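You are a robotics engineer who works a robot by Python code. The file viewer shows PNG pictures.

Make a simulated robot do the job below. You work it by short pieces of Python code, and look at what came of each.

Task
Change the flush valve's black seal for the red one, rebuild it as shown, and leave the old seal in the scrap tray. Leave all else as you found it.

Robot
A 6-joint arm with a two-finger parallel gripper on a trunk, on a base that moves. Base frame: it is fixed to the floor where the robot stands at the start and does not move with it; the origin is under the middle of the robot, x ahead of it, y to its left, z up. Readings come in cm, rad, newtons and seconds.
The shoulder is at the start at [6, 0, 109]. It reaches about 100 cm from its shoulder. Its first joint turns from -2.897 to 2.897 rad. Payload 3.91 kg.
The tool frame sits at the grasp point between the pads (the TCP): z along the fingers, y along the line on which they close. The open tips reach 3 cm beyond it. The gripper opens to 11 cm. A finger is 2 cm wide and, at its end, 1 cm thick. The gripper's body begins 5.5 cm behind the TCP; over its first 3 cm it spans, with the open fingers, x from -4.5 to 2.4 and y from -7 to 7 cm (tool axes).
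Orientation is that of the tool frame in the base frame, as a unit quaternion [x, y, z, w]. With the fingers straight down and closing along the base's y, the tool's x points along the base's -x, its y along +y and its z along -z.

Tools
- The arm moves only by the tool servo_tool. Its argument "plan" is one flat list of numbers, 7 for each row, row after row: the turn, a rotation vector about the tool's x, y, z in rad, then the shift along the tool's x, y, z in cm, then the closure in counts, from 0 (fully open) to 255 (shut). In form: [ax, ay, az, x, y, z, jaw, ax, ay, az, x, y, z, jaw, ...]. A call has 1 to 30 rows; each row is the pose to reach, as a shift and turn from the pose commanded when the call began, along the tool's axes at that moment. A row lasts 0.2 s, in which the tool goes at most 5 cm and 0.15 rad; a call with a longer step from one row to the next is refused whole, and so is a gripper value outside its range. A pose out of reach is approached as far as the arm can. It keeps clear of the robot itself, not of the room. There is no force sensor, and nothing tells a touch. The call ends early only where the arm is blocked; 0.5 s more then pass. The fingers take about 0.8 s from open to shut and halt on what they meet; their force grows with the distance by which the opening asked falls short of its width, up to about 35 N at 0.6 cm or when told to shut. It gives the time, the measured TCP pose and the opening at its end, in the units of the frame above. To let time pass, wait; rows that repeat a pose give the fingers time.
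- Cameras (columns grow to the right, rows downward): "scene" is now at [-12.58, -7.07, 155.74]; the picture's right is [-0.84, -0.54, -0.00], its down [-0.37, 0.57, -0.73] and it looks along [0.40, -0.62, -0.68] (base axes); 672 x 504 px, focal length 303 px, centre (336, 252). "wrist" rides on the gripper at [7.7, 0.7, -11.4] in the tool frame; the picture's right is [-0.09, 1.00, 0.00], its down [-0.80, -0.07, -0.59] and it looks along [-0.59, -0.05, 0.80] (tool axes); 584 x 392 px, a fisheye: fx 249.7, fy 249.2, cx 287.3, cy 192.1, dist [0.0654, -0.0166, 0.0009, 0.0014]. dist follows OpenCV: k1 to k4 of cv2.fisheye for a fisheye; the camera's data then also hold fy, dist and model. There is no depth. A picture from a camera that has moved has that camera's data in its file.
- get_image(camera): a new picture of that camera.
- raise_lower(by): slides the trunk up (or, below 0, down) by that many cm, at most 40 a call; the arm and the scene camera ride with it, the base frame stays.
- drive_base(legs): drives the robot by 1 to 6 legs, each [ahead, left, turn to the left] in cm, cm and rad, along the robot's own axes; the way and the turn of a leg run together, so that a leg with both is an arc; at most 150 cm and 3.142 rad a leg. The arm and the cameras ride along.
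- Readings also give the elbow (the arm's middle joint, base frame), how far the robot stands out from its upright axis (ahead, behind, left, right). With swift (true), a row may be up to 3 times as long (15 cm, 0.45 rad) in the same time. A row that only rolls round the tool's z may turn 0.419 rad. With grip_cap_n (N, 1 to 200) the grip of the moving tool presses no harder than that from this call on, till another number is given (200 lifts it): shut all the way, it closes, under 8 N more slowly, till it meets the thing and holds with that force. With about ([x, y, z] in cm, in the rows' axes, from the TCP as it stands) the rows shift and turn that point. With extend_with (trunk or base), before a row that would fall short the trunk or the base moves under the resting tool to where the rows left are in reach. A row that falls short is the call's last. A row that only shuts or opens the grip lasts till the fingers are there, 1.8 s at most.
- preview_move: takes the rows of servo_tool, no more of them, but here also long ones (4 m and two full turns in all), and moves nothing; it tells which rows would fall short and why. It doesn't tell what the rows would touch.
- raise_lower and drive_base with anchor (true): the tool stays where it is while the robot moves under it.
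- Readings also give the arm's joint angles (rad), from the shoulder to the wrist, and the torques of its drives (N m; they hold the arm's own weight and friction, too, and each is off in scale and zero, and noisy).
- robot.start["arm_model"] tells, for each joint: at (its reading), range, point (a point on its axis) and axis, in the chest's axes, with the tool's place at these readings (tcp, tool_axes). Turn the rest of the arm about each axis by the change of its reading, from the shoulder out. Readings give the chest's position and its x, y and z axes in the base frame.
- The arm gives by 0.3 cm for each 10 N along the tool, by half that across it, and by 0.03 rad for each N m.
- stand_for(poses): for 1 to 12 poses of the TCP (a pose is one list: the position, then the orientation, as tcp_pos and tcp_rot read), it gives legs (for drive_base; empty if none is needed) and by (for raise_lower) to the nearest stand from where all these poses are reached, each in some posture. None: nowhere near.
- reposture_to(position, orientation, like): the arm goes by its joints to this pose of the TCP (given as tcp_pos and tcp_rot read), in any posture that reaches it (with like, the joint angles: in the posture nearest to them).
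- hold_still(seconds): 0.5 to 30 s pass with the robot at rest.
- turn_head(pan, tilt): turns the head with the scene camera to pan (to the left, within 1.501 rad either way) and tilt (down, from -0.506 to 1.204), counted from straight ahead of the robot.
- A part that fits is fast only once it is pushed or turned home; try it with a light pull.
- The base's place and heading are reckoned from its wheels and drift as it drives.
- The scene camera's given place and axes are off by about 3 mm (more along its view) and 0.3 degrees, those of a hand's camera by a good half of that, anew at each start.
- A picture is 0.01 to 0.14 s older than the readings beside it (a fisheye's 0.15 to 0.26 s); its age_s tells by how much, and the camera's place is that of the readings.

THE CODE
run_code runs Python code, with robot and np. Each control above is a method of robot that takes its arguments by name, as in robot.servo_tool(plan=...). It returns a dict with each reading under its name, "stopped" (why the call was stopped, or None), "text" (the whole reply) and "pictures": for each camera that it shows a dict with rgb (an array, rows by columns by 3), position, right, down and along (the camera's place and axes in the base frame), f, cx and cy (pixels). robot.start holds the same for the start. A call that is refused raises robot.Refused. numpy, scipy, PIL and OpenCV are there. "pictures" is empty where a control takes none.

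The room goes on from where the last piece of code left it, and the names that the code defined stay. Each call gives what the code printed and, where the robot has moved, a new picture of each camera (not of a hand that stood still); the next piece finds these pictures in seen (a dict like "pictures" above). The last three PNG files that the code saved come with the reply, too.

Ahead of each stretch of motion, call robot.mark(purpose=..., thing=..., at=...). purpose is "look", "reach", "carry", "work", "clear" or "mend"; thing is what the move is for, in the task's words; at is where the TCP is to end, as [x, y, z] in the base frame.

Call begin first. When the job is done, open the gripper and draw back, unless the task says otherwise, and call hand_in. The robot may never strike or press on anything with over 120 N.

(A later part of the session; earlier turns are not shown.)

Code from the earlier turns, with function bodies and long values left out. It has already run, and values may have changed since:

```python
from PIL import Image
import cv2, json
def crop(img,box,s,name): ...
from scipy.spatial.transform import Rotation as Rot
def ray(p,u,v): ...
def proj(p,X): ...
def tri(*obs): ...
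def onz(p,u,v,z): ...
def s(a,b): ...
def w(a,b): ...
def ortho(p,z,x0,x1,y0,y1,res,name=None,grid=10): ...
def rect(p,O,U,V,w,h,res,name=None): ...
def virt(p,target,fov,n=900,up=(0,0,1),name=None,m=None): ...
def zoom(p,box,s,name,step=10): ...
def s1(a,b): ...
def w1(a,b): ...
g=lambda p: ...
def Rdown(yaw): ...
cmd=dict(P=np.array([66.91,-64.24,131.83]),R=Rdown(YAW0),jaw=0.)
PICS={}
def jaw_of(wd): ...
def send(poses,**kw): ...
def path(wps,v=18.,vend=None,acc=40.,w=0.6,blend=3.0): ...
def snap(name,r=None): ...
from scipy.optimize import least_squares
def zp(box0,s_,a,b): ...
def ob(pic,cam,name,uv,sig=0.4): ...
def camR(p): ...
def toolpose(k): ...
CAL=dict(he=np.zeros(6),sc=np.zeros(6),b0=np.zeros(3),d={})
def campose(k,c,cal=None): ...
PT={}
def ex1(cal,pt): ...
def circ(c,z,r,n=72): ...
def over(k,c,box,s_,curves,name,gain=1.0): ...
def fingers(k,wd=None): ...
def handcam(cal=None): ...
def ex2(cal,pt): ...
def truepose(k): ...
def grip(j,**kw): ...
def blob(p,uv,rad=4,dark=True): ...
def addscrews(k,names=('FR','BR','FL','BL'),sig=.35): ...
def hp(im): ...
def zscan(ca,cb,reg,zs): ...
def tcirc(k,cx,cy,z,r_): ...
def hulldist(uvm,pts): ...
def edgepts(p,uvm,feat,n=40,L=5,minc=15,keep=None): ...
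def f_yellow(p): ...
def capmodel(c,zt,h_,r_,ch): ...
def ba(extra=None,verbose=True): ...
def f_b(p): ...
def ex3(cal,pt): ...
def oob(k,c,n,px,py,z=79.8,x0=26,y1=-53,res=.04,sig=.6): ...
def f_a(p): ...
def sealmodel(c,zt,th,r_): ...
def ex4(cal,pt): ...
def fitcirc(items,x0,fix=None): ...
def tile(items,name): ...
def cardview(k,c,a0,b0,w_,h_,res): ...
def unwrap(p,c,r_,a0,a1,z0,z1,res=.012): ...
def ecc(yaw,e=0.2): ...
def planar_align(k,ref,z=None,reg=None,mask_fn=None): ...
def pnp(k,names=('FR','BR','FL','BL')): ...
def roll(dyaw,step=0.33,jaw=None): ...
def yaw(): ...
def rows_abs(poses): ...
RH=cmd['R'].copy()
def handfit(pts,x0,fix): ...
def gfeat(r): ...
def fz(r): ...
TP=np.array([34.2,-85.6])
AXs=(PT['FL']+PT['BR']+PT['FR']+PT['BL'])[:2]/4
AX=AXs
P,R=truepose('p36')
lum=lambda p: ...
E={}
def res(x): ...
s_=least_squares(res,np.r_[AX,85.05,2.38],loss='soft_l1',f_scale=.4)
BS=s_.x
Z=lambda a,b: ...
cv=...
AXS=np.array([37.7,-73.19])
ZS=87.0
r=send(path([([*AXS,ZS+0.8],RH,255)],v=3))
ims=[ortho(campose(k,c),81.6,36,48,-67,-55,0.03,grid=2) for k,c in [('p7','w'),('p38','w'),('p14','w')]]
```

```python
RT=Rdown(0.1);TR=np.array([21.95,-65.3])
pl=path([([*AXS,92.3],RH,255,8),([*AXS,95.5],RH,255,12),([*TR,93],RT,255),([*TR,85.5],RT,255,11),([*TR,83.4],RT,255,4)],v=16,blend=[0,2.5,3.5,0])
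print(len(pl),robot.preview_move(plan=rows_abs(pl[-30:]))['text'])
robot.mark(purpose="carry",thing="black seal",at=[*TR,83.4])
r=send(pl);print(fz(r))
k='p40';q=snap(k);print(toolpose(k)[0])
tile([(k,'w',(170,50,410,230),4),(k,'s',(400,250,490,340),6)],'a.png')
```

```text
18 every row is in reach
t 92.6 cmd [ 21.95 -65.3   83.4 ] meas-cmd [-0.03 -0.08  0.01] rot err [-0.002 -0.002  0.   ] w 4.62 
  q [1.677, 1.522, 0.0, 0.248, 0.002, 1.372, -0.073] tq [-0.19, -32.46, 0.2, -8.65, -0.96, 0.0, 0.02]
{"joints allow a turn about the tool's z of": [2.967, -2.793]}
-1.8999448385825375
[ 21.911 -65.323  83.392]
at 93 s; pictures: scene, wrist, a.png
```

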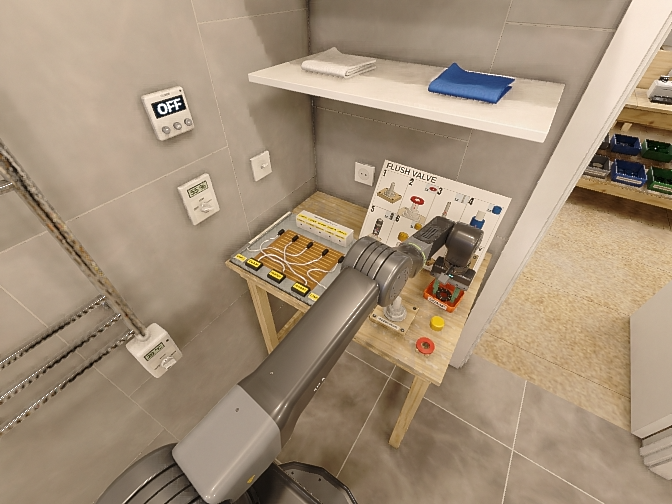

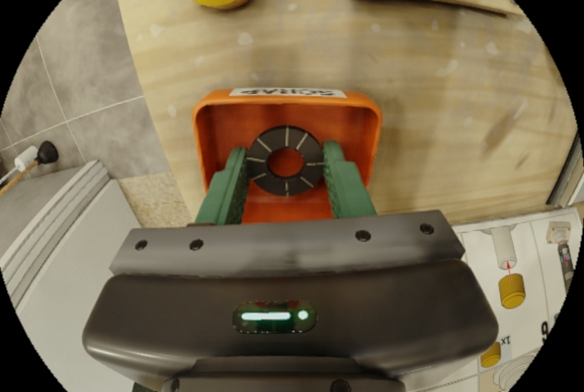

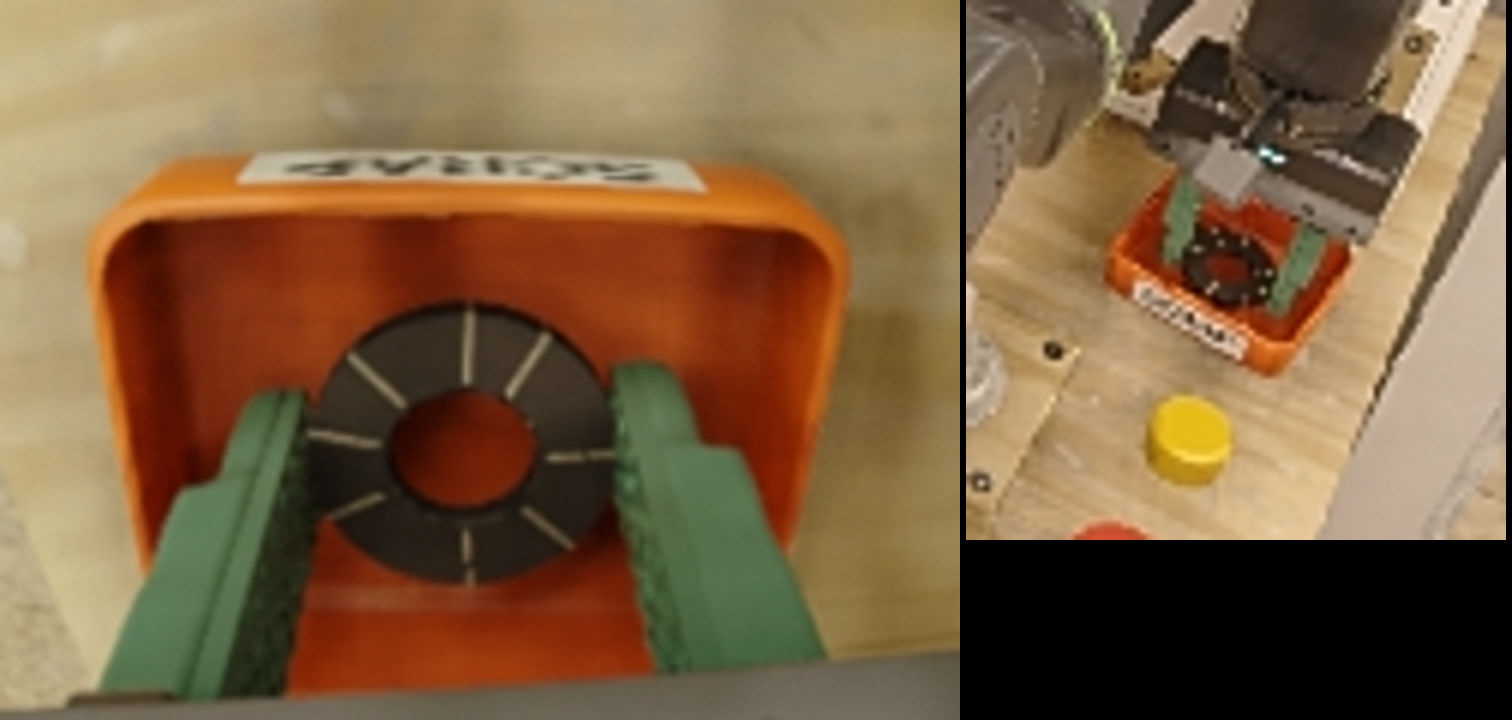

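```python
robot.mark(purpose="clear",thing="black seal",at=[*TR,88.5])
r=grip(jaw_of(5.6));q=snap('p41')
RS=np.array([41.72,-61.08]);RR_=Rdown(0.13)
robot.mark(purpose="reach",thing="red seal",at=[*RS,84.25])
r=send(path([([*TR,90.5],RT,jaw_of(5.6),11),([*RS,90.5],RR_,jaw_of(6.2)),([*RS,86.6],RR_,jaw_of(6.2),10)],v=18,blend=[3,2]))
k='p42';q=snap(k);print(toolpose(k)[0])
tile([(k,'w',(215,60,365,210),5),(k,'s',(390,260,490,370),6)],'a.png')
```

```text
t 93.6 cmd [ 21.95 -65.3   83.4 ] meas-cmd [ 0.08 -0.04  0.03] rot err [-0.002 -0.004  0.   ] w 5.61 
  q [1.677, 1.52, 0.0, 0.251, 0.003, 1.37, -0.073] tq [-0.24, -32.69, 0.0, -8.57, -1.02, 0.12, -0.01]
{"joints allow a turn about the tool's z of": [2.967, -2.793]}
t 96.7 cmd [ 41.72 -61.08  86.6 ] meas-cmd [ 0.18 -0.24  0.11] rot err [-0.002 -0.002 -0.004] w 6.13 
  q [1.738, 1.035, 0.0, 1.278, 0.002, 0.831, -0.161] tq [-0.95, -25.59, -0.09, -5.69, -0.83, 0.01, 0.08]
{"joints allow a turn about the tool's z of": [3.142, -2.793]}
[ 41.844 -61.351  86.708]
at 97 s; pictures: scene, wrist, a.png
```

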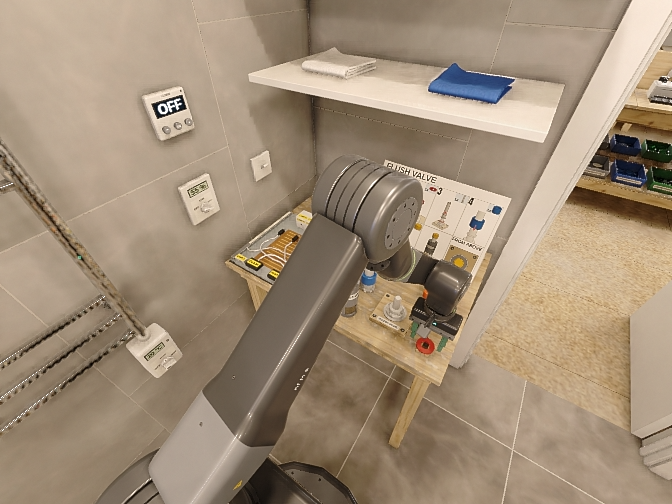

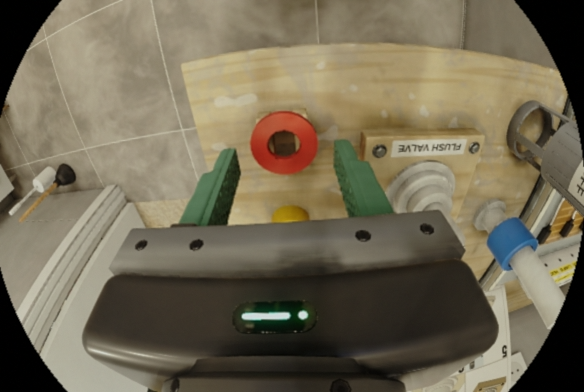

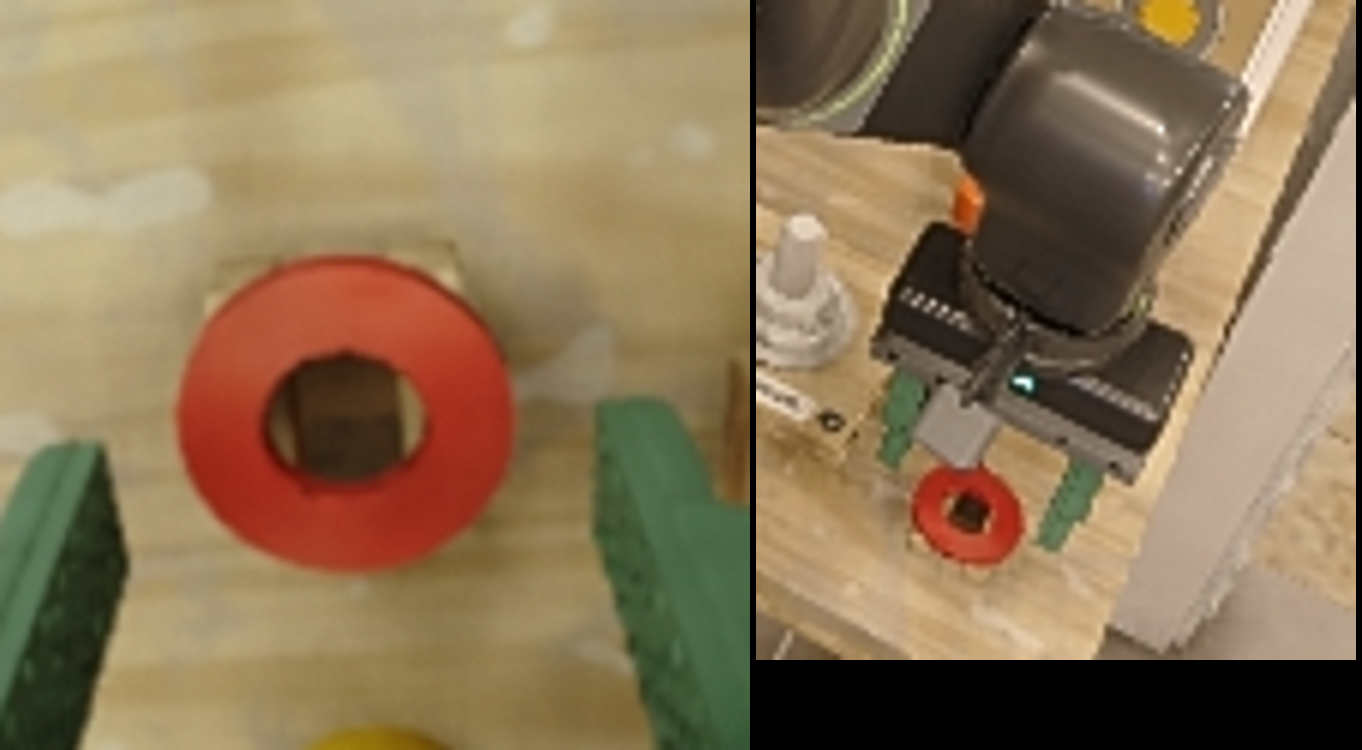

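```python
def handsil(k,model,x0,fix,feat,keep=None,L=4,name=None,box=(230,90,345,210)):
    h=handcam();h['rgb']=PICS[k]['w']['rgb'];x=np.array(x0,float)
    for it in range(2):
        e=edgepts(h,proj(h,model(x)),feat(h),n=60,L=L if it==0 else 2.5,keep=keep)
        s_=least_squares(lambda x:np.r_[hulldist(proj(h,model(x)),e),(x-x0)/fix],x,loss='soft_l1',f_scale=.4);x=s_.x
    if name:
        im=np.array(Image.fromarray(h['rgb']).crop(box).resize(((box[2]-box[0])*7,(box[3]-box[1])*7),Image.BICUBIC))
        for u,v in (e+.5-box[:2])*7: cv2.circle(im,(int(u),int(v)),2,(255,0,255),-1)
        for u,v in (proj(h,model(x))+.5-box[:2])*7: cv2.circle(im,(int(u),int(v)),1,(0,255,255),-1)
        Image.fromarray(im).save(name)
    return x,round(float(s_.fun[:len(e)].std()),2),len(e)
sm=lambda x:np.r_[circ(x[:2],x[2],x[3],60),circ(x[:2],x[2]+.6,x[3],60)]
print(handsil('p42',sm,[0,0,4.5,2.385],np.r_[10,10,.01,.2],f_a,name='a.png'))
print(handsil('p42',sm,[0,0,4.5,2.385],np.r_[10,10,10,.003],f_a))
print('black in hand',handsil('p40',sm,[0,0,2.0,2.385],np.r_[10,10,10,.003],lambda p:-p['rgb'][...,0].astype('f4'),keep=lambda u:abs(u[0]-286)<32,name='b.png'))
```

```text
(array([ 0.004, -0.13 ,  4.5  ,  2.382]), 0.15, 60)
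(array([-0.004, -0.131,  4.517,  2.385]), 0.15, 60)
black in hand (array([-0.04 , -0.007,  1.86 ,  2.385]), 0.19, 37)
at 97 s; pictures: a.png, b.png
```

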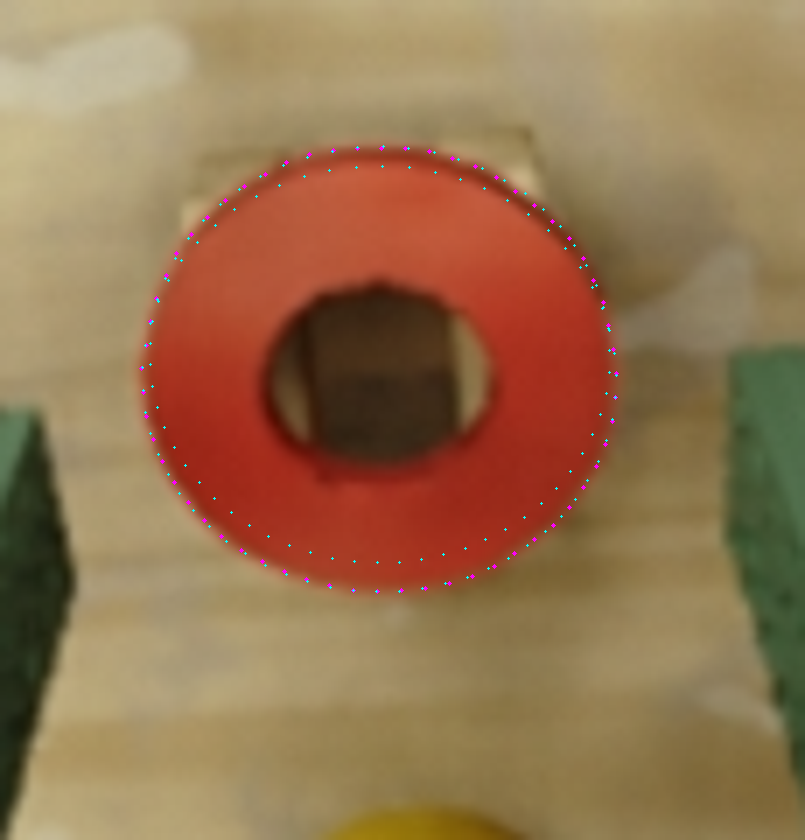

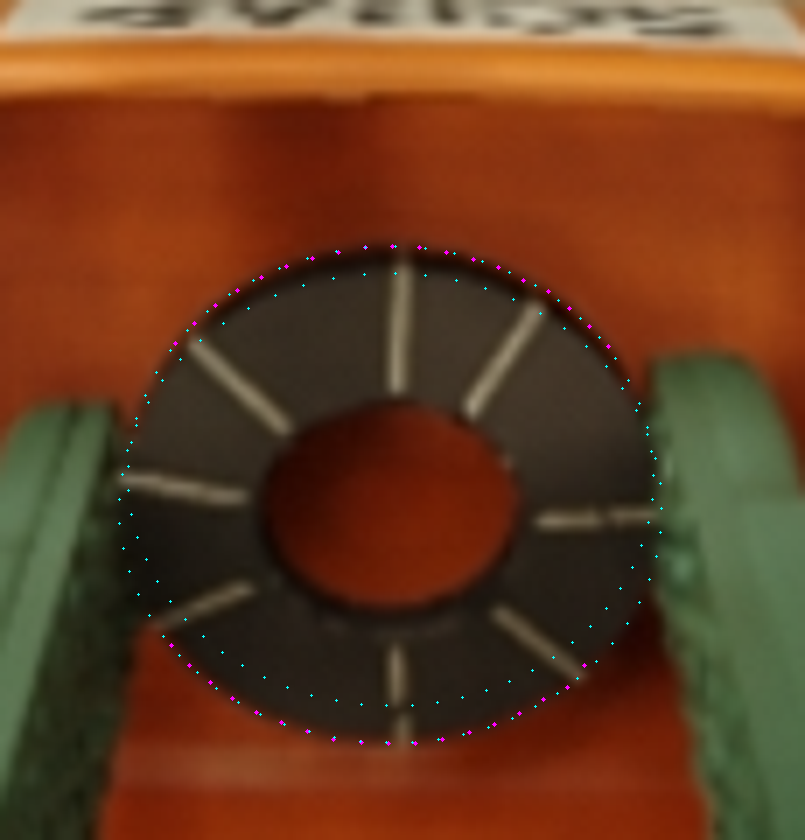

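```python
RS2=RS+np.array([-0.03,0.12]);ZR=84.08
r=send(path([([*RS2,ZR],RR_,jaw_of(6.0))],v=6))
r=grip(255);q=snap('p43');print(toolpose('p43')[0],fz(r))
print(handsil('p43',sm,[0,0,2.0,2.385],np.r_[10,10,10,.003],f_a,keep=lambda u:abs(u[0]-286)<33))
if 4.3<r['width']<4.9:
    robot.mark(purpose="carry",thing="red seal",at=[*AXS,87])
    r=send(path([([*RS2,86],RR_,255,6),([*RS2,94],RR_,255),([*AXS,94],RR_,255),([*AXS,91.9],RR_,255,6)],v=14,blend=[0,3.5,1.2]))
k='p44';q=snap(k);print(toolpose(k)[0])
print(handsil(k,sm,[0,0,2.0,2.385],np.r_[10,10,10,.003],f_a,keep=lambda u:abs(u[0]-286)<33,name='b.png'))
tile([(k,'w',(215,60,365,210),5),(k,'s',(365,260,445,350),8)],'a.png')
```

```text
t 97.8 cmd [ 41.69 -60.96  84.08] meas-cmd [ 0.03 -0.27  0.08] rot err [ 0.004  0.    -0.004] w 5.96 
  q [1.737, 1.08, 0.0, 1.272, -0.005, 0.787, -0.155] tq [-0.85, -24.88, 0.22, -5.61, -0.72, 0.03, 0.0]
{"joints allow a turn about the tool's z of": [3.142, -2.793]}
t 98.8 cmd [ 41.69 -60.96  84.08] meas-cmd [ 0.01 -0.22  0.05] rot err [ 0.002 -0.002 -0.004] w 4.69 
  q [1.738, 1.082, 0.0, 1.269, -0.003, 0.792, -0.159] tq [-0.34, -25.41, -0.09, -5.02, -0.76, -0.12, 0.0]
{"joints allow a turn about the tool's z of": [3.142, -2.793]}
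[ 41.687 -61.16   84.135] 1.7417979769555982
(array([0.062, 0.005, 1.801, 2.385]), 0.3, 39)
t 101.7 cmd [ 37.7  -73.19  91.9 ] meas-cmd [ 0.19 -0.23  0.07] rot err [-0.002 -0.     0.   ] w 4.69 
  q [1.538, 1.002, 0.0, 1.145, 0.0, 0.991, 0.038] tq [-0.23, -26.13, -0.12, -6.69, -0.85, 0.08, 0.02]
{"joints allow a turn about the tool's z of": [2.967, -2.967]}
[ 37.816 -73.432  92.015]
(array([0.016, 0.004, 1.878, 2.385]), 0.27, 40)
at 102 s; pictures: scene, wrist, b.png, a.png
```

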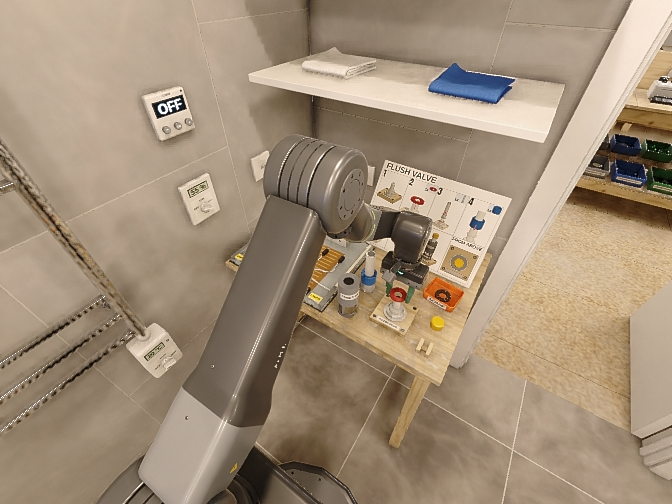

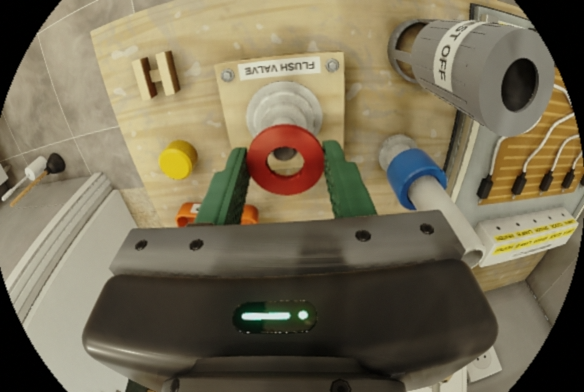

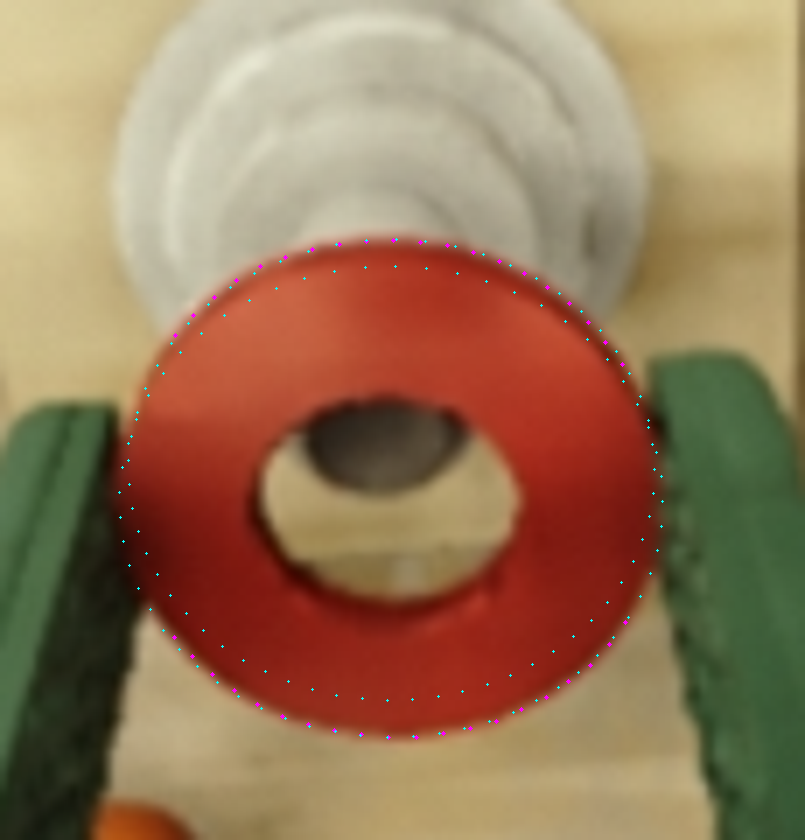

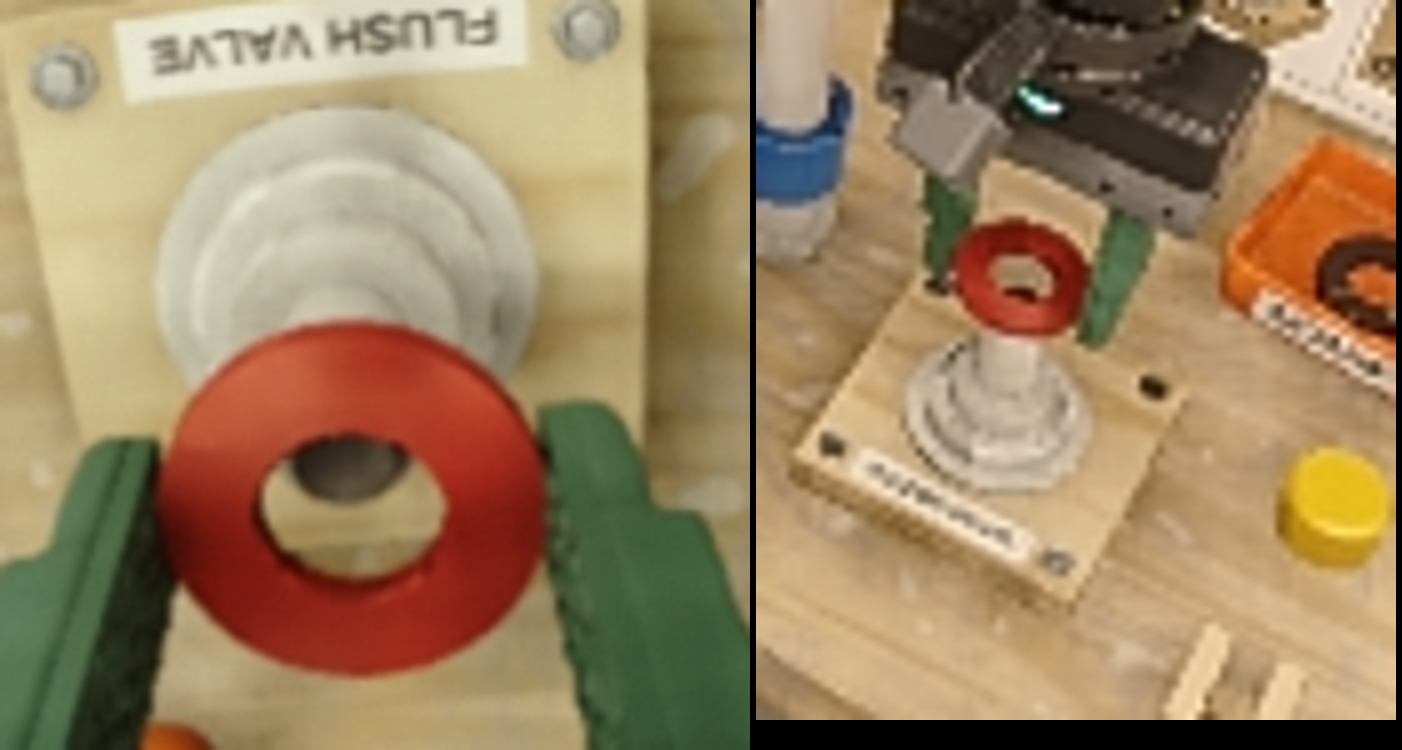

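```python
def locate(k,names=('FR','FL')):
    CAL['d'].pop(k,None);p=campose(k,'w');o={}
    for n in names:
        uv0=proj(p,PT[n])[0];rad=int(round(0.55*250/np.linalg.norm(PT[n]-p['position'])));o[n]=blob(p,uv0,rad)
    def res(d):
        cal=dict(CAL);cal['d']={k:d};p=campose(k,'w',cal)
        return np.r_[np.concatenate([(proj(p,PT[n])[0]-o[n])/.3 for n in o]),d/np.r_[.1,.1,.07,.0015,.0015,.0015]]
    s_=least_squares(res,np.zeros(6));CAL['d'][k]=s_.x;P,R=truepose(k)
    print(k,'true',P,'true-cmd',P-PICS[k]['cmd']['P'],'tilt',Rot.from_matrix(R@PICS[k]['cmd']['R'].T).as_rotvec(),'res',s_.fun[:2*len(o)].round(1))
    return P,R
P,R=locate('p44')
AX=np.array([37.83,-73.34])
print('post top in tool',R.T@(np.r_[AX,88.5]-P),'seal centre',P+R@[.02,0,2.48])
over('p44','w',(235,70,340,200),7,[circ(AX,88.5,.68),circ(AX,84.35,1.85),circ(AX,83.0,2.55),circ(AX,82.2,3.4)],'a.png');
```

```text
p44 true [ 37.784 -73.497  91.993] true-cmd [ 0.084 -0.307  0.093] tilt [-0.003  0.001 -0.002] res [ 0.3 -0.3 -0.2  0.3]
post top in tool [ 0.071 -0.159  3.493] seal centre [ 37.801 -73.502  89.513]
at 102 s; pictures: a.png
```

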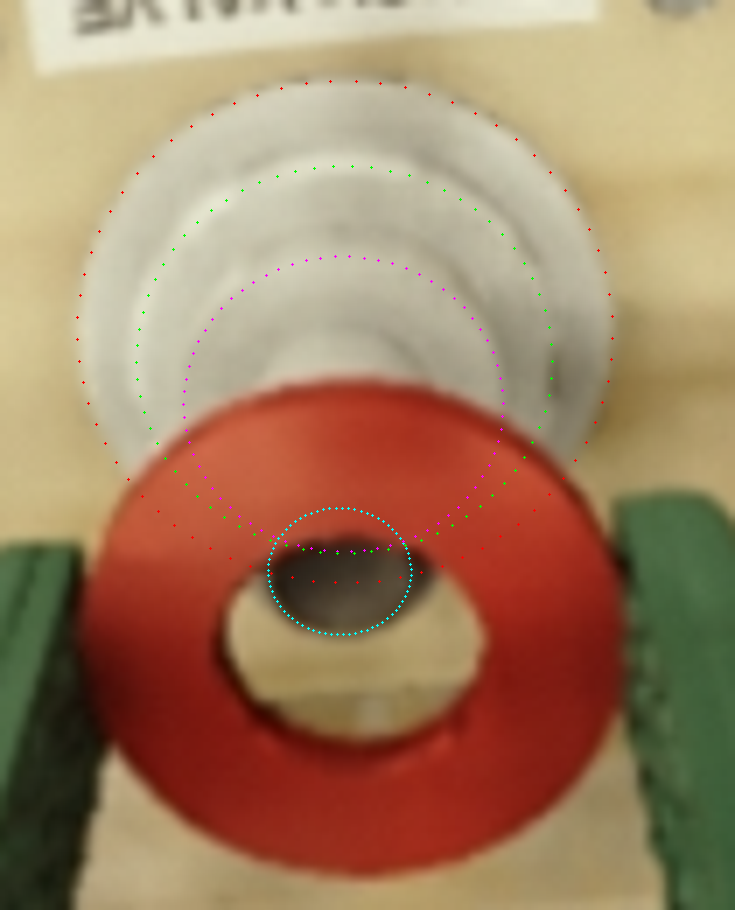

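```python
AXR=AXS+np.array([0.03,0.12])
robot.mark(purpose="carry",thing="red seal",at=[*AXR,86.7])
r=send(path([([*AXR,91.3],RR_,255,3),([*AXR,89.8],RR_,255,3),([*AXR,87.1],RR_,255,4)],v=4,blend=0));print(fz(r))
k='p45';q=snap(k);locate(k)
print(handsil(k,sm,[0,0,2.0,2.385],np.r_[10,10,10,.003],f_a,keep=lambda u:abs(u[0]-286)<33 and not (u[1]>170 and abs(u[0]-286)<24)))
if fz(r)<4:
    robot.mark(purpose="work",thing="red seal",at=[*AXR,86.2])
    r=send(path([([*AXR,86.25],RR_,255)],v=1.5));print(fz(r))
k='p46';q=snap(k);locate(k)
print(handsil(k,sm,[0,0,2.0,2.385],np.r_[10,10,10,.003],f_a,keep=lambda u:abs(u[0]-286)<33 and not (u[1]>170 and abs(u[0]-286)<24)))
tile([(k,'w',(225,80,355,215),3.8) for k in ('p38','p45','p46')],'a.png')
tile([(k,'s',(370,280,430,340),8) for k in ('p38','p45','p46')],'b.png')
```

```text
t 103.4 cmd [ 37.73 -73.07  87.1 ] meas-cmd [ 0.15 -0.22 -0.03] rot err [-0.002  0.002  0.   ] w 4.69 
  q [1.541, 1.079, 0.0, 1.15, 0.002, 0.908, 0.035] tq [0.07, -25.36, 0.04, -5.25, -0.81, 0.17, -0.03]
{"joints allow a turn about the tool's z of": [2.967, -2.967]}
2.4690551525986333
p45 true [ 37.796 -73.296  87.231] true-cmd [ 0.066 -0.226  0.131] tilt [-0.002  0.001 -0.002] res [-1.2 -0.4  1.1  0.6]
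(array([ 0.015, -0.011,  1.899,  2.385]), 0.26, 27)
t 104.3 cmd [ 37.73 -73.07  86.25] meas-cmd [ 0.14 -0.18  0.78] rot err [0.008 0.001 0.   ] w 4.69 
  q [1.538, 1.086, 0.0, 1.148, -0.01, 0.904, 0.045] tq [-2.15, -16.94, 0.11, -3.36, 0.61, -0.44, -0.02]
{"joints allow a turn about the tool's z of": [2.967, -2.967]}
16.2551031747313
p46 true [ 37.837 -73.33   86.884] true-cmd [ 0.107 -0.26   0.634] tilt [ 0.007  0.002 -0.003] res [ 0.5 -1.  -0.5  0.8]
(array([ 0.016, -0.012,  1.907,  2.385]), 0.23, 27)
at 104 s; pictures: scene, wrist, a.png, b.png
```

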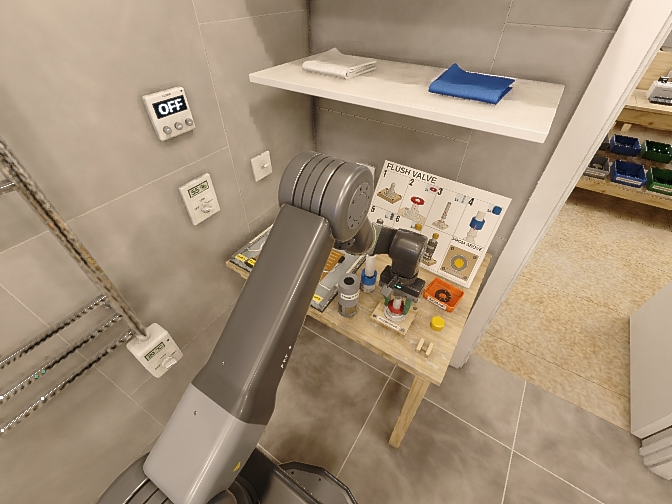

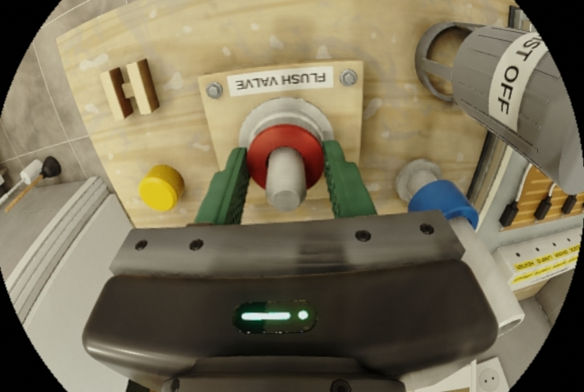

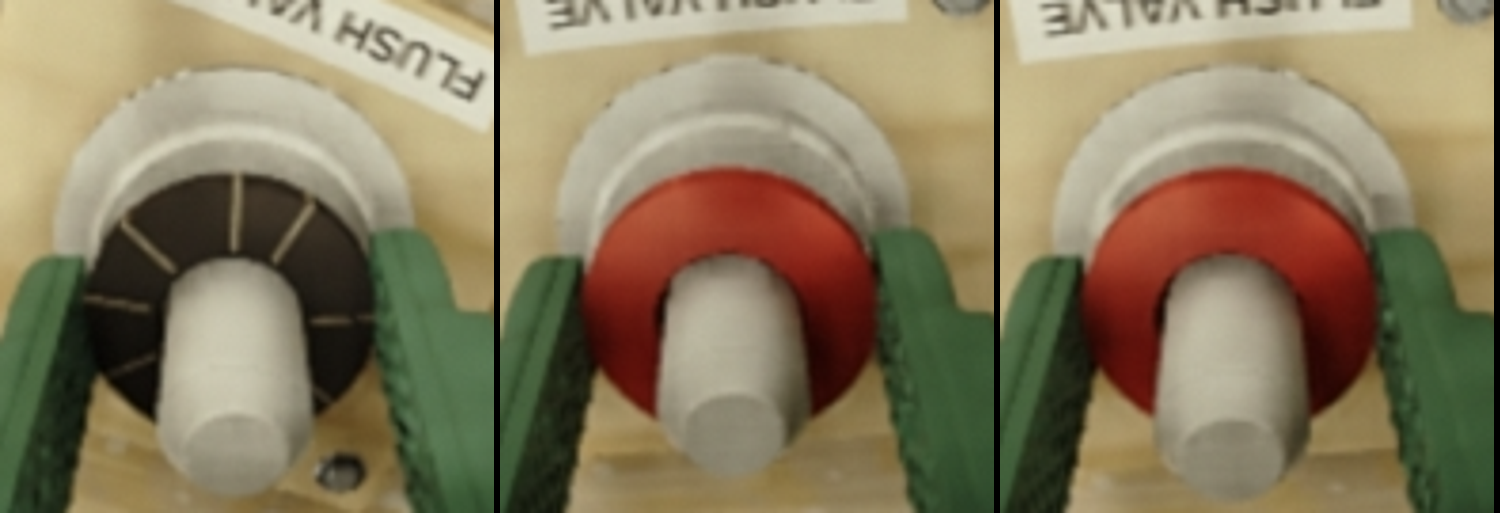

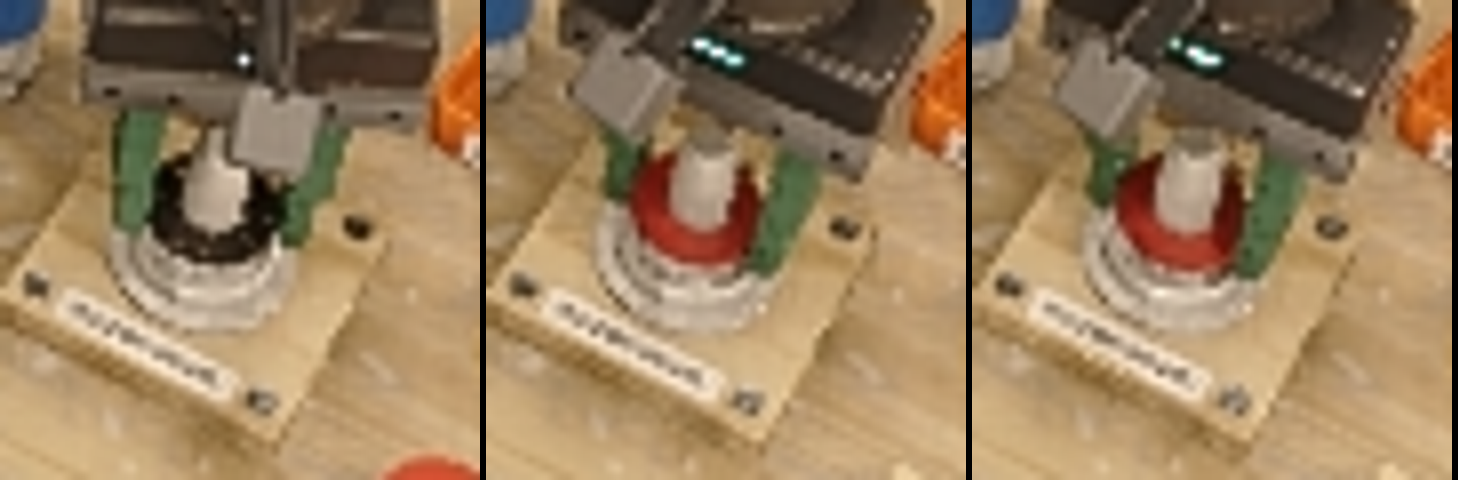

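```python
r=send(path([([*AXR,87.05],RR_,255)],v=1.5));print(fz(r))
k='p47';q=snap(k);locate(k)
tile([(k,'w',(225,80,355,215),3.8) for k in ('p45','p46','p47')],'a.png')
```

```text
t 105.2 cmd [ 37.73 -73.07  87.05] meas-cmd [ 0.11 -0.22 -0.02] rot err [-0.002  0.002  0.   ] w 4.69 
  q [1.541, 1.08, 0.0, 1.15, 0.002, 0.906, 0.035] tq [0.05, -27.16, 0.1, -5.5, -0.86, 0.22, 0.0]
{"joints allow a turn about the tool's z of": [2.967, -2.967]}
-0.4428075754465107
p47 true [ 37.844 -73.289  86.894] true-cmd [ 0.114 -0.219 -0.156] tilt [-0.002  0.002 -0.002] res [ 0.5 -0.8 -0.5  0.6]
at 105 s; pictures: scene, wrist, a.png
```

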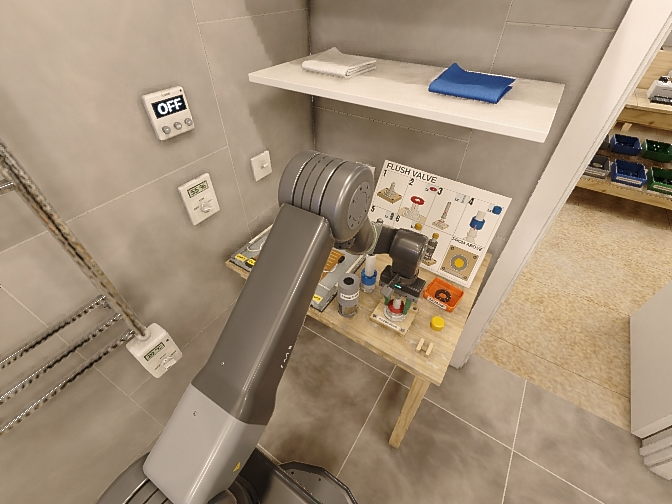

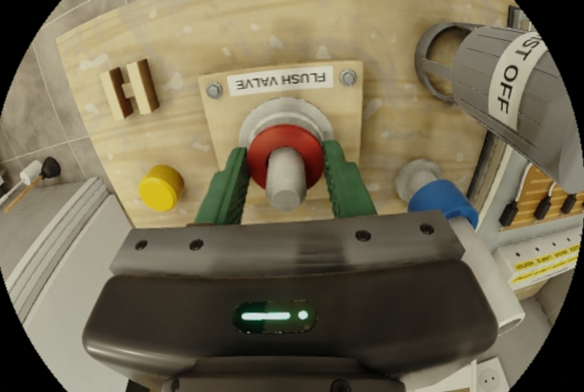

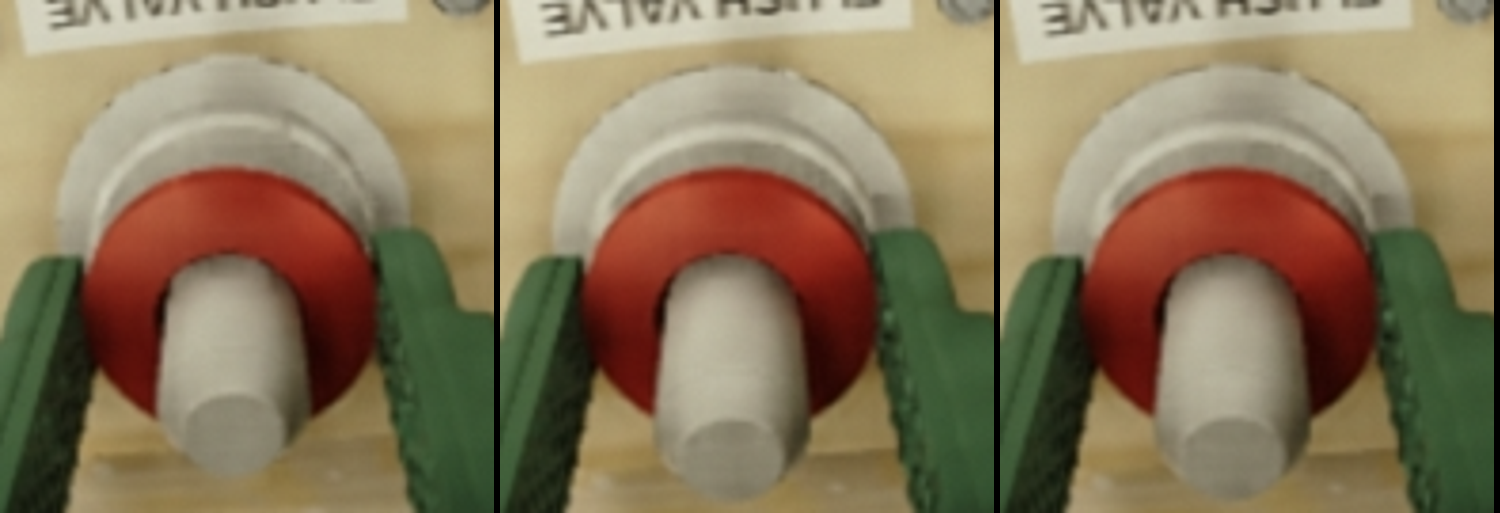

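```python
r=send([(np.r_[AXR,87.15],RR_,255),(np.r_[AXR,87.25],RR_,255)]);print(fz(r))
k='p48';q=snap(k);locate(k)
tile([(k,'w',(225,80,355,215),3.8) for k in ('p45','p47','p48')],'a.png')
```

```text
t 105.8 cmd [ 37.73 -73.07  87.25] meas-cmd [ 0.18 -0.4   0.  ] rot err [-0.002 -0.     0.   ] w 4.69 
  q [1.541, 1.079, 0.0, 1.148, 0.0, 0.911, 0.037] tq [0.06, -25.94, -0.11, -6.75, -0.69, 0.03, -0.01]
{"joints allow a turn about the tool's z of": [2.967, -2.967]}
1.5390436759428074
p48 true [ 37.86  -73.363  87.127] true-cmd [ 0.13  -0.293 -0.123] tilt [-0.002  0.    -0.003] res [ 0.6 -0.7 -0.7  0.5]
at 106 s; pictures: scene, wrist, a.png
```

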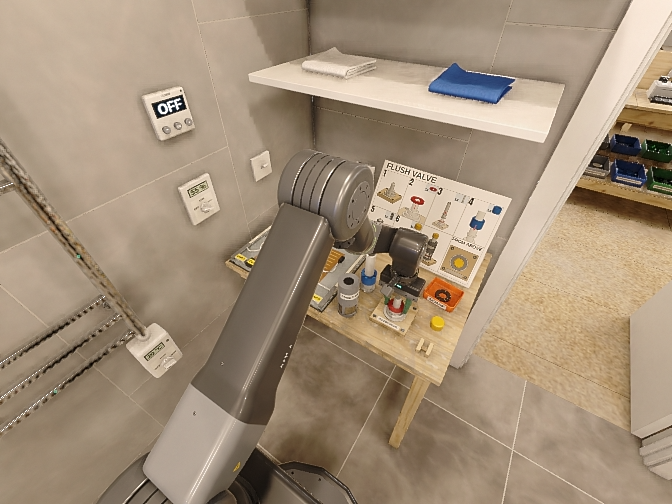

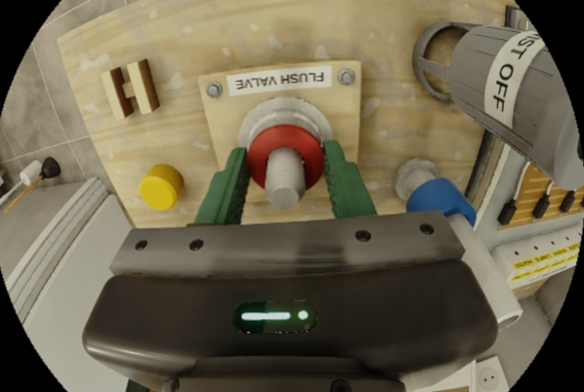

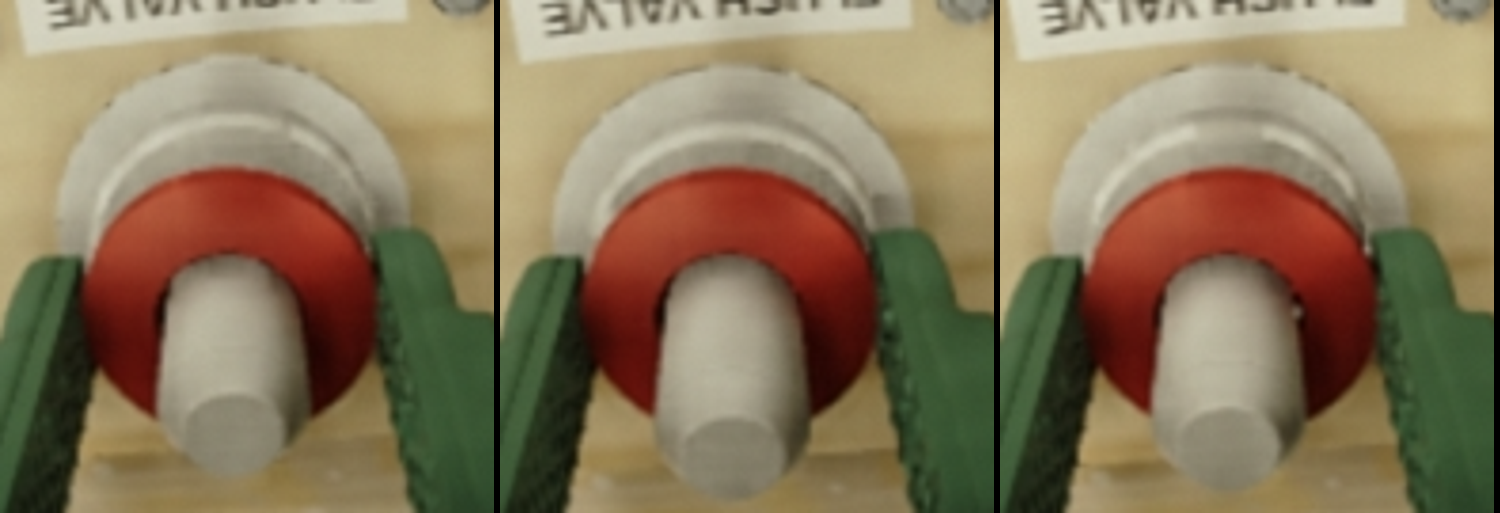

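```python
for k in ('p36','p37','p38','p39'):
    P,R=locate(k)
    h=handcam();h['rgb']=PICS[k]['w']['rgb']
    z0={'p36':7,'p37':2.0,'p38':1.9,'p39':1.9}[k]
    pm=proj(campose(k,'w'),np.r_[circ(AX,85,1.2),circ(AX,88.6,1.2)])
    x,sd,n=handsil(k,sm,[-.05,0,z0,2.385],np.r_[10,10,10,.003],lambda p:-lum(p),keep=lambda u:(abs(u[0]-286)<33 or k in('p36','p37')) and hulldist(pm,u[None])[0]>1.5)
    print('   seal',x,sd,n,'world',P+R@x[:3])
ims=[over(k,'s',(382,295,410,322),14,[],None) for k in ('p36','p37','p38','p46')]
Image.fromarray(np.hstack(ims)).save('a.png')
```

```text
p36 true [ 38.116 -73.235  91.932] true-cmd [ 0.216 -0.155 -0.068] tilt [0.001 0.003 0.001] res [ 0.4 -0.7 -0.3  0.8]
   seal [-0.32  -0.033  6.998  2.385] 0.14 47 world [ 37.816 -73.38   84.934]
p37 true [ 37.859 -73.323  87.235] true-cmd [ 0.159 -0.133  0.235] tilt [-0.001 -0.001  0.003] res [-1.4 -2.1  1.4  2.6]
   seal [-0.069  0.036  2.43   2.385] 0.3 47 world [ 37.825 -73.393  84.805]
p38 true [ 37.838 -73.28   86.937] true-cmd [ 0.138 -0.09  -0.063] tilt [-0.001 -0.006  0.003] res [ 0.3 -0.9 -0.5  1. ]
   seal [-0.073 -0.007  1.927  2.385] 0.14 27 world [ 37.785 -73.319  85.01 ]
p39 true [ 37.857 -73.343  87.445] true-cmd [ 0.157 -0.153 -0.355] tilt [-0.002 -0.005  0.003] res [ 1.4 -0.4 -1.6  0.2]
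   seal [-0.089 -0.004  1.947  2.385] 0.21 27 world [ 37.791 -73.394  85.498]
at 106 s; pictures: a.png
```

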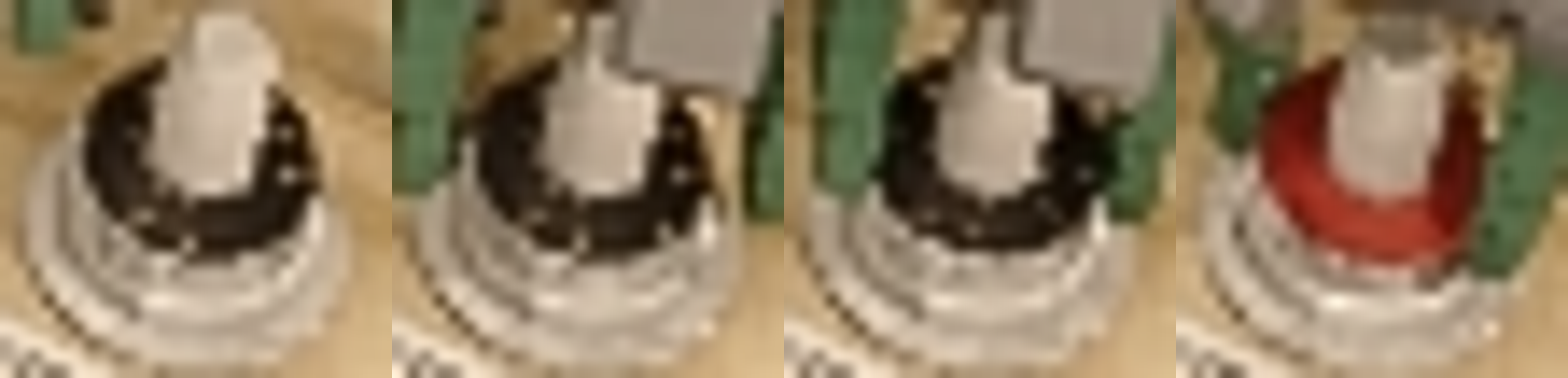

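```python
robot.mark(purpose="work",thing="red seal",at=[*AXR,86.5])
r=send(path([([*AXR,86.45],RR_,255)],v=1.8));print(fz(r))
robot.mark(purpose="clear",thing="red seal",at=[*AXR,95])
r=send([(np.r_[AXR,86.8],RR_,255),(np.r_[AXR,86.8],RR_,jaw_of(5.0)),(np.r_[AXR,86.8],RR_,jaw_of(5.5)),(np.r_[AXR,86.8],RR_,jaw_of(6.0))])
q=snap('p49')
robot.mark(purpose="reach",thing="white tube with the blue float",at=[*TP,92.5])
r=send(path([([*AXR,90],RR_,jaw_of(6.0),10),([*AXR,101],Rdown(.3),jaw_of(5.4)),([*TP,101],RH,jaw_of(4.8)),([*TP,96.5],RH,jaw_of(4.8),10),([*TP,92.5],RH,jaw_of(4.8),7)],v=16,blend=[0,3.5,2,0]))
k='p50';q=snap(k);print(toolpose(k)[0])
tile([(k,'w',(225,80,355,225),3.8) for k in ('p35','p50')]+[('p50','s',(340,250,450,340),5)],'a.png')
```

```text
t 106.6 cmd [ 37.73 -73.07  86.45] meas-cmd [ 0.15 -0.29  0.41] rot err [ 0.004  0.    -0.002] w 4.69 
  q [1.538, 1.087, 0.0, 1.145, -0.005, 0.908, 0.042] tq [-0.94, -21.81, -0.02, -5.3, -0.44, -0.55, -0.01]
{"joints allow a turn about the tool's z of": [2.967, -2.967]}
8.373046566681255
t 107.8 cmd [ 37.73 -73.07  86.8 ] meas-cmd [ 0.18 -0.3   0.04] rot err [ 0.004 -0.002 -0.004] w 5.97 
  q [1.538, 1.086, 0.0, 1.147, -0.005, 0.911, 0.044] tq [-0.3, -26.98, -0.15, -6.01, -0.76, -0.01, -0.04]
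{"joints allow a turn about the tool's z of": [2.967, -2.967]}
t 112.2 cmd [ 34.2 -85.6  92.5] meas-cmd [ 0.03 -0.21  0.15] rot err [-0.001  0.002 -0.   ] w 4.78 
  q [1.365, 1.098, 0.0, 0.911, -0.002, 1.131, -0.262] tq [0.0, -27.9, -0.22, -8.08, -0.83, 0.11, -0.05]
{"joints allow a turn about the tool's z of": [3.142, -2.618]}
[ 34.196 -85.809  92.679]
at 112 s; pictures: scene, wrist, a.png
```

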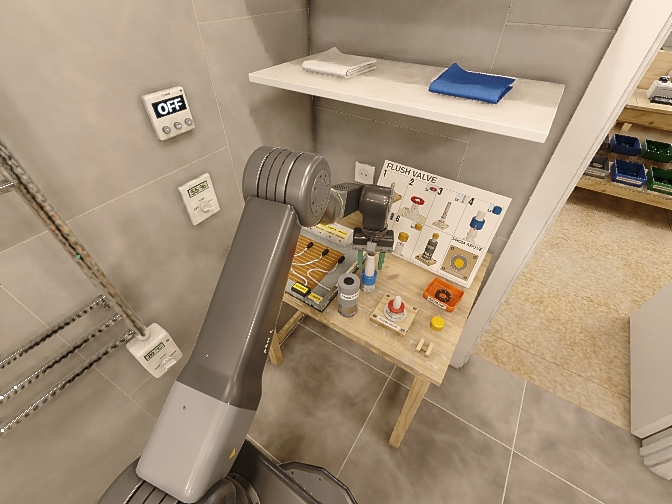

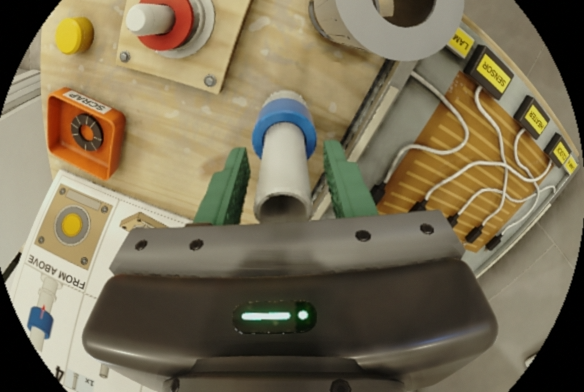

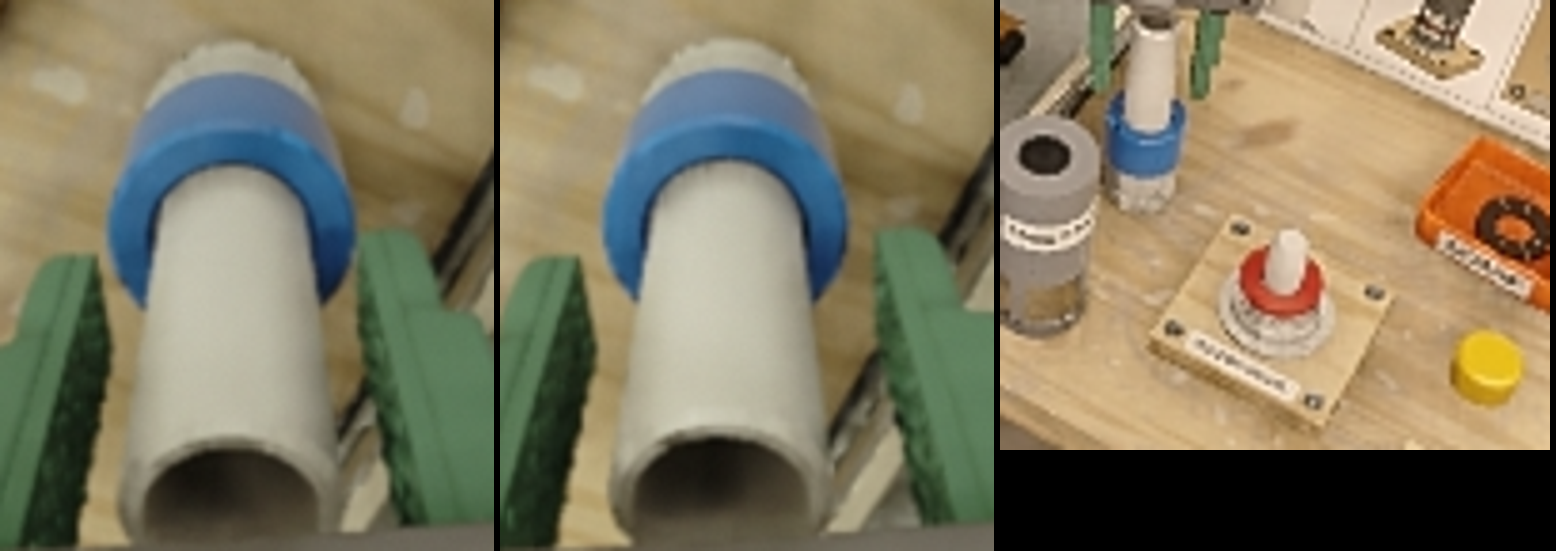

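```python
TP2=TP+np.array([-0.05,0.07])
r=send([(np.r_[TP2,92.45],RH,jaw_of(4.0)),(np.r_[TP2,92.45],RH,jaw_of(3.3))]);r=grip(255);q=snap('p51');print(toolpose('p51')[0])
AXT=np.array([37.78,-73.17])
robot.mark(purpose="carry",thing="white tube with the blue float",at=[*AXT,97.6])
r=send(path([([*TP2,94],RH,255,6),([*TP2,104],RH,255),([*AXT,104],RH,255),([*AXT,102.1],RH,255,4)],v=13,blend=[0,3.5,1.2]))
k='p52';q=snap(k);locate(k,('FR','FL','BR'))
tile([(k,'w',(225,40,355,225),4.5) for k in ('p32','p52')],'a.png')
tile([(k,'s',(375,240,435,335),9) for k in ('p32','p52')],'b.png')
```

```text
t 113.3 cmd [ 34.15 -85.53  92.45] meas-cmd [ 0.01 -0.2  -0.06] rot err [ 0.002  0.001 -0.   ] w 3.25 
  q [1.367, 1.1, 0.0, 0.911, 0.0, 1.129, -0.264] tq [-0.39, -28.26, -0.02, -7.4, -0.92, 0.06, 0.0]
{"joints allow a turn about the tool's z of": [3.142, -2.618]}
t 113.9 cmd [ 34.15 -85.53  92.45] meas-cmd [-0.   -0.23 -0.05] rot err [ 0.002  0.001 -0.   ] w 2.8 
  q [1.365, 1.101, 0.0, 0.909, 0.0, 1.133, -0.264] tq [-0.53, -29.02, -0.11, -7.38, -0.93, -0.04, 0.04]
{"joints allow a turn about the tool's z of": [3.142, -2.618]}
[ 34.165 -85.718  92.435]
t 117.3 cmd [ 37.78 -73.17 102.1 ] meas-cmd [-0.05 -0.05  0.1 ] rot err [ 0.001 -0.002 -0.   ] w 2.8 
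  q [1.541, 0.862, 0.0, 1.084, 0.0, 1.196, -0.438] tq [-0.77, -24.67, 0.21, -8.05, -1.04, 0.05, 0.01]
{"joints allow a turn about the tool's z of": [3.316, -2.443]}
p52 true [ 37.766 -73.218 102.229] true-cmd [-0.014 -0.048  0.129] tilt [ 0.    -0.002 -0.002] res [-0.1 -0.8  0.5  0.7 -0.5  0.1]
at 117 s; pictures: scene, wrist, a.png, b.png
```

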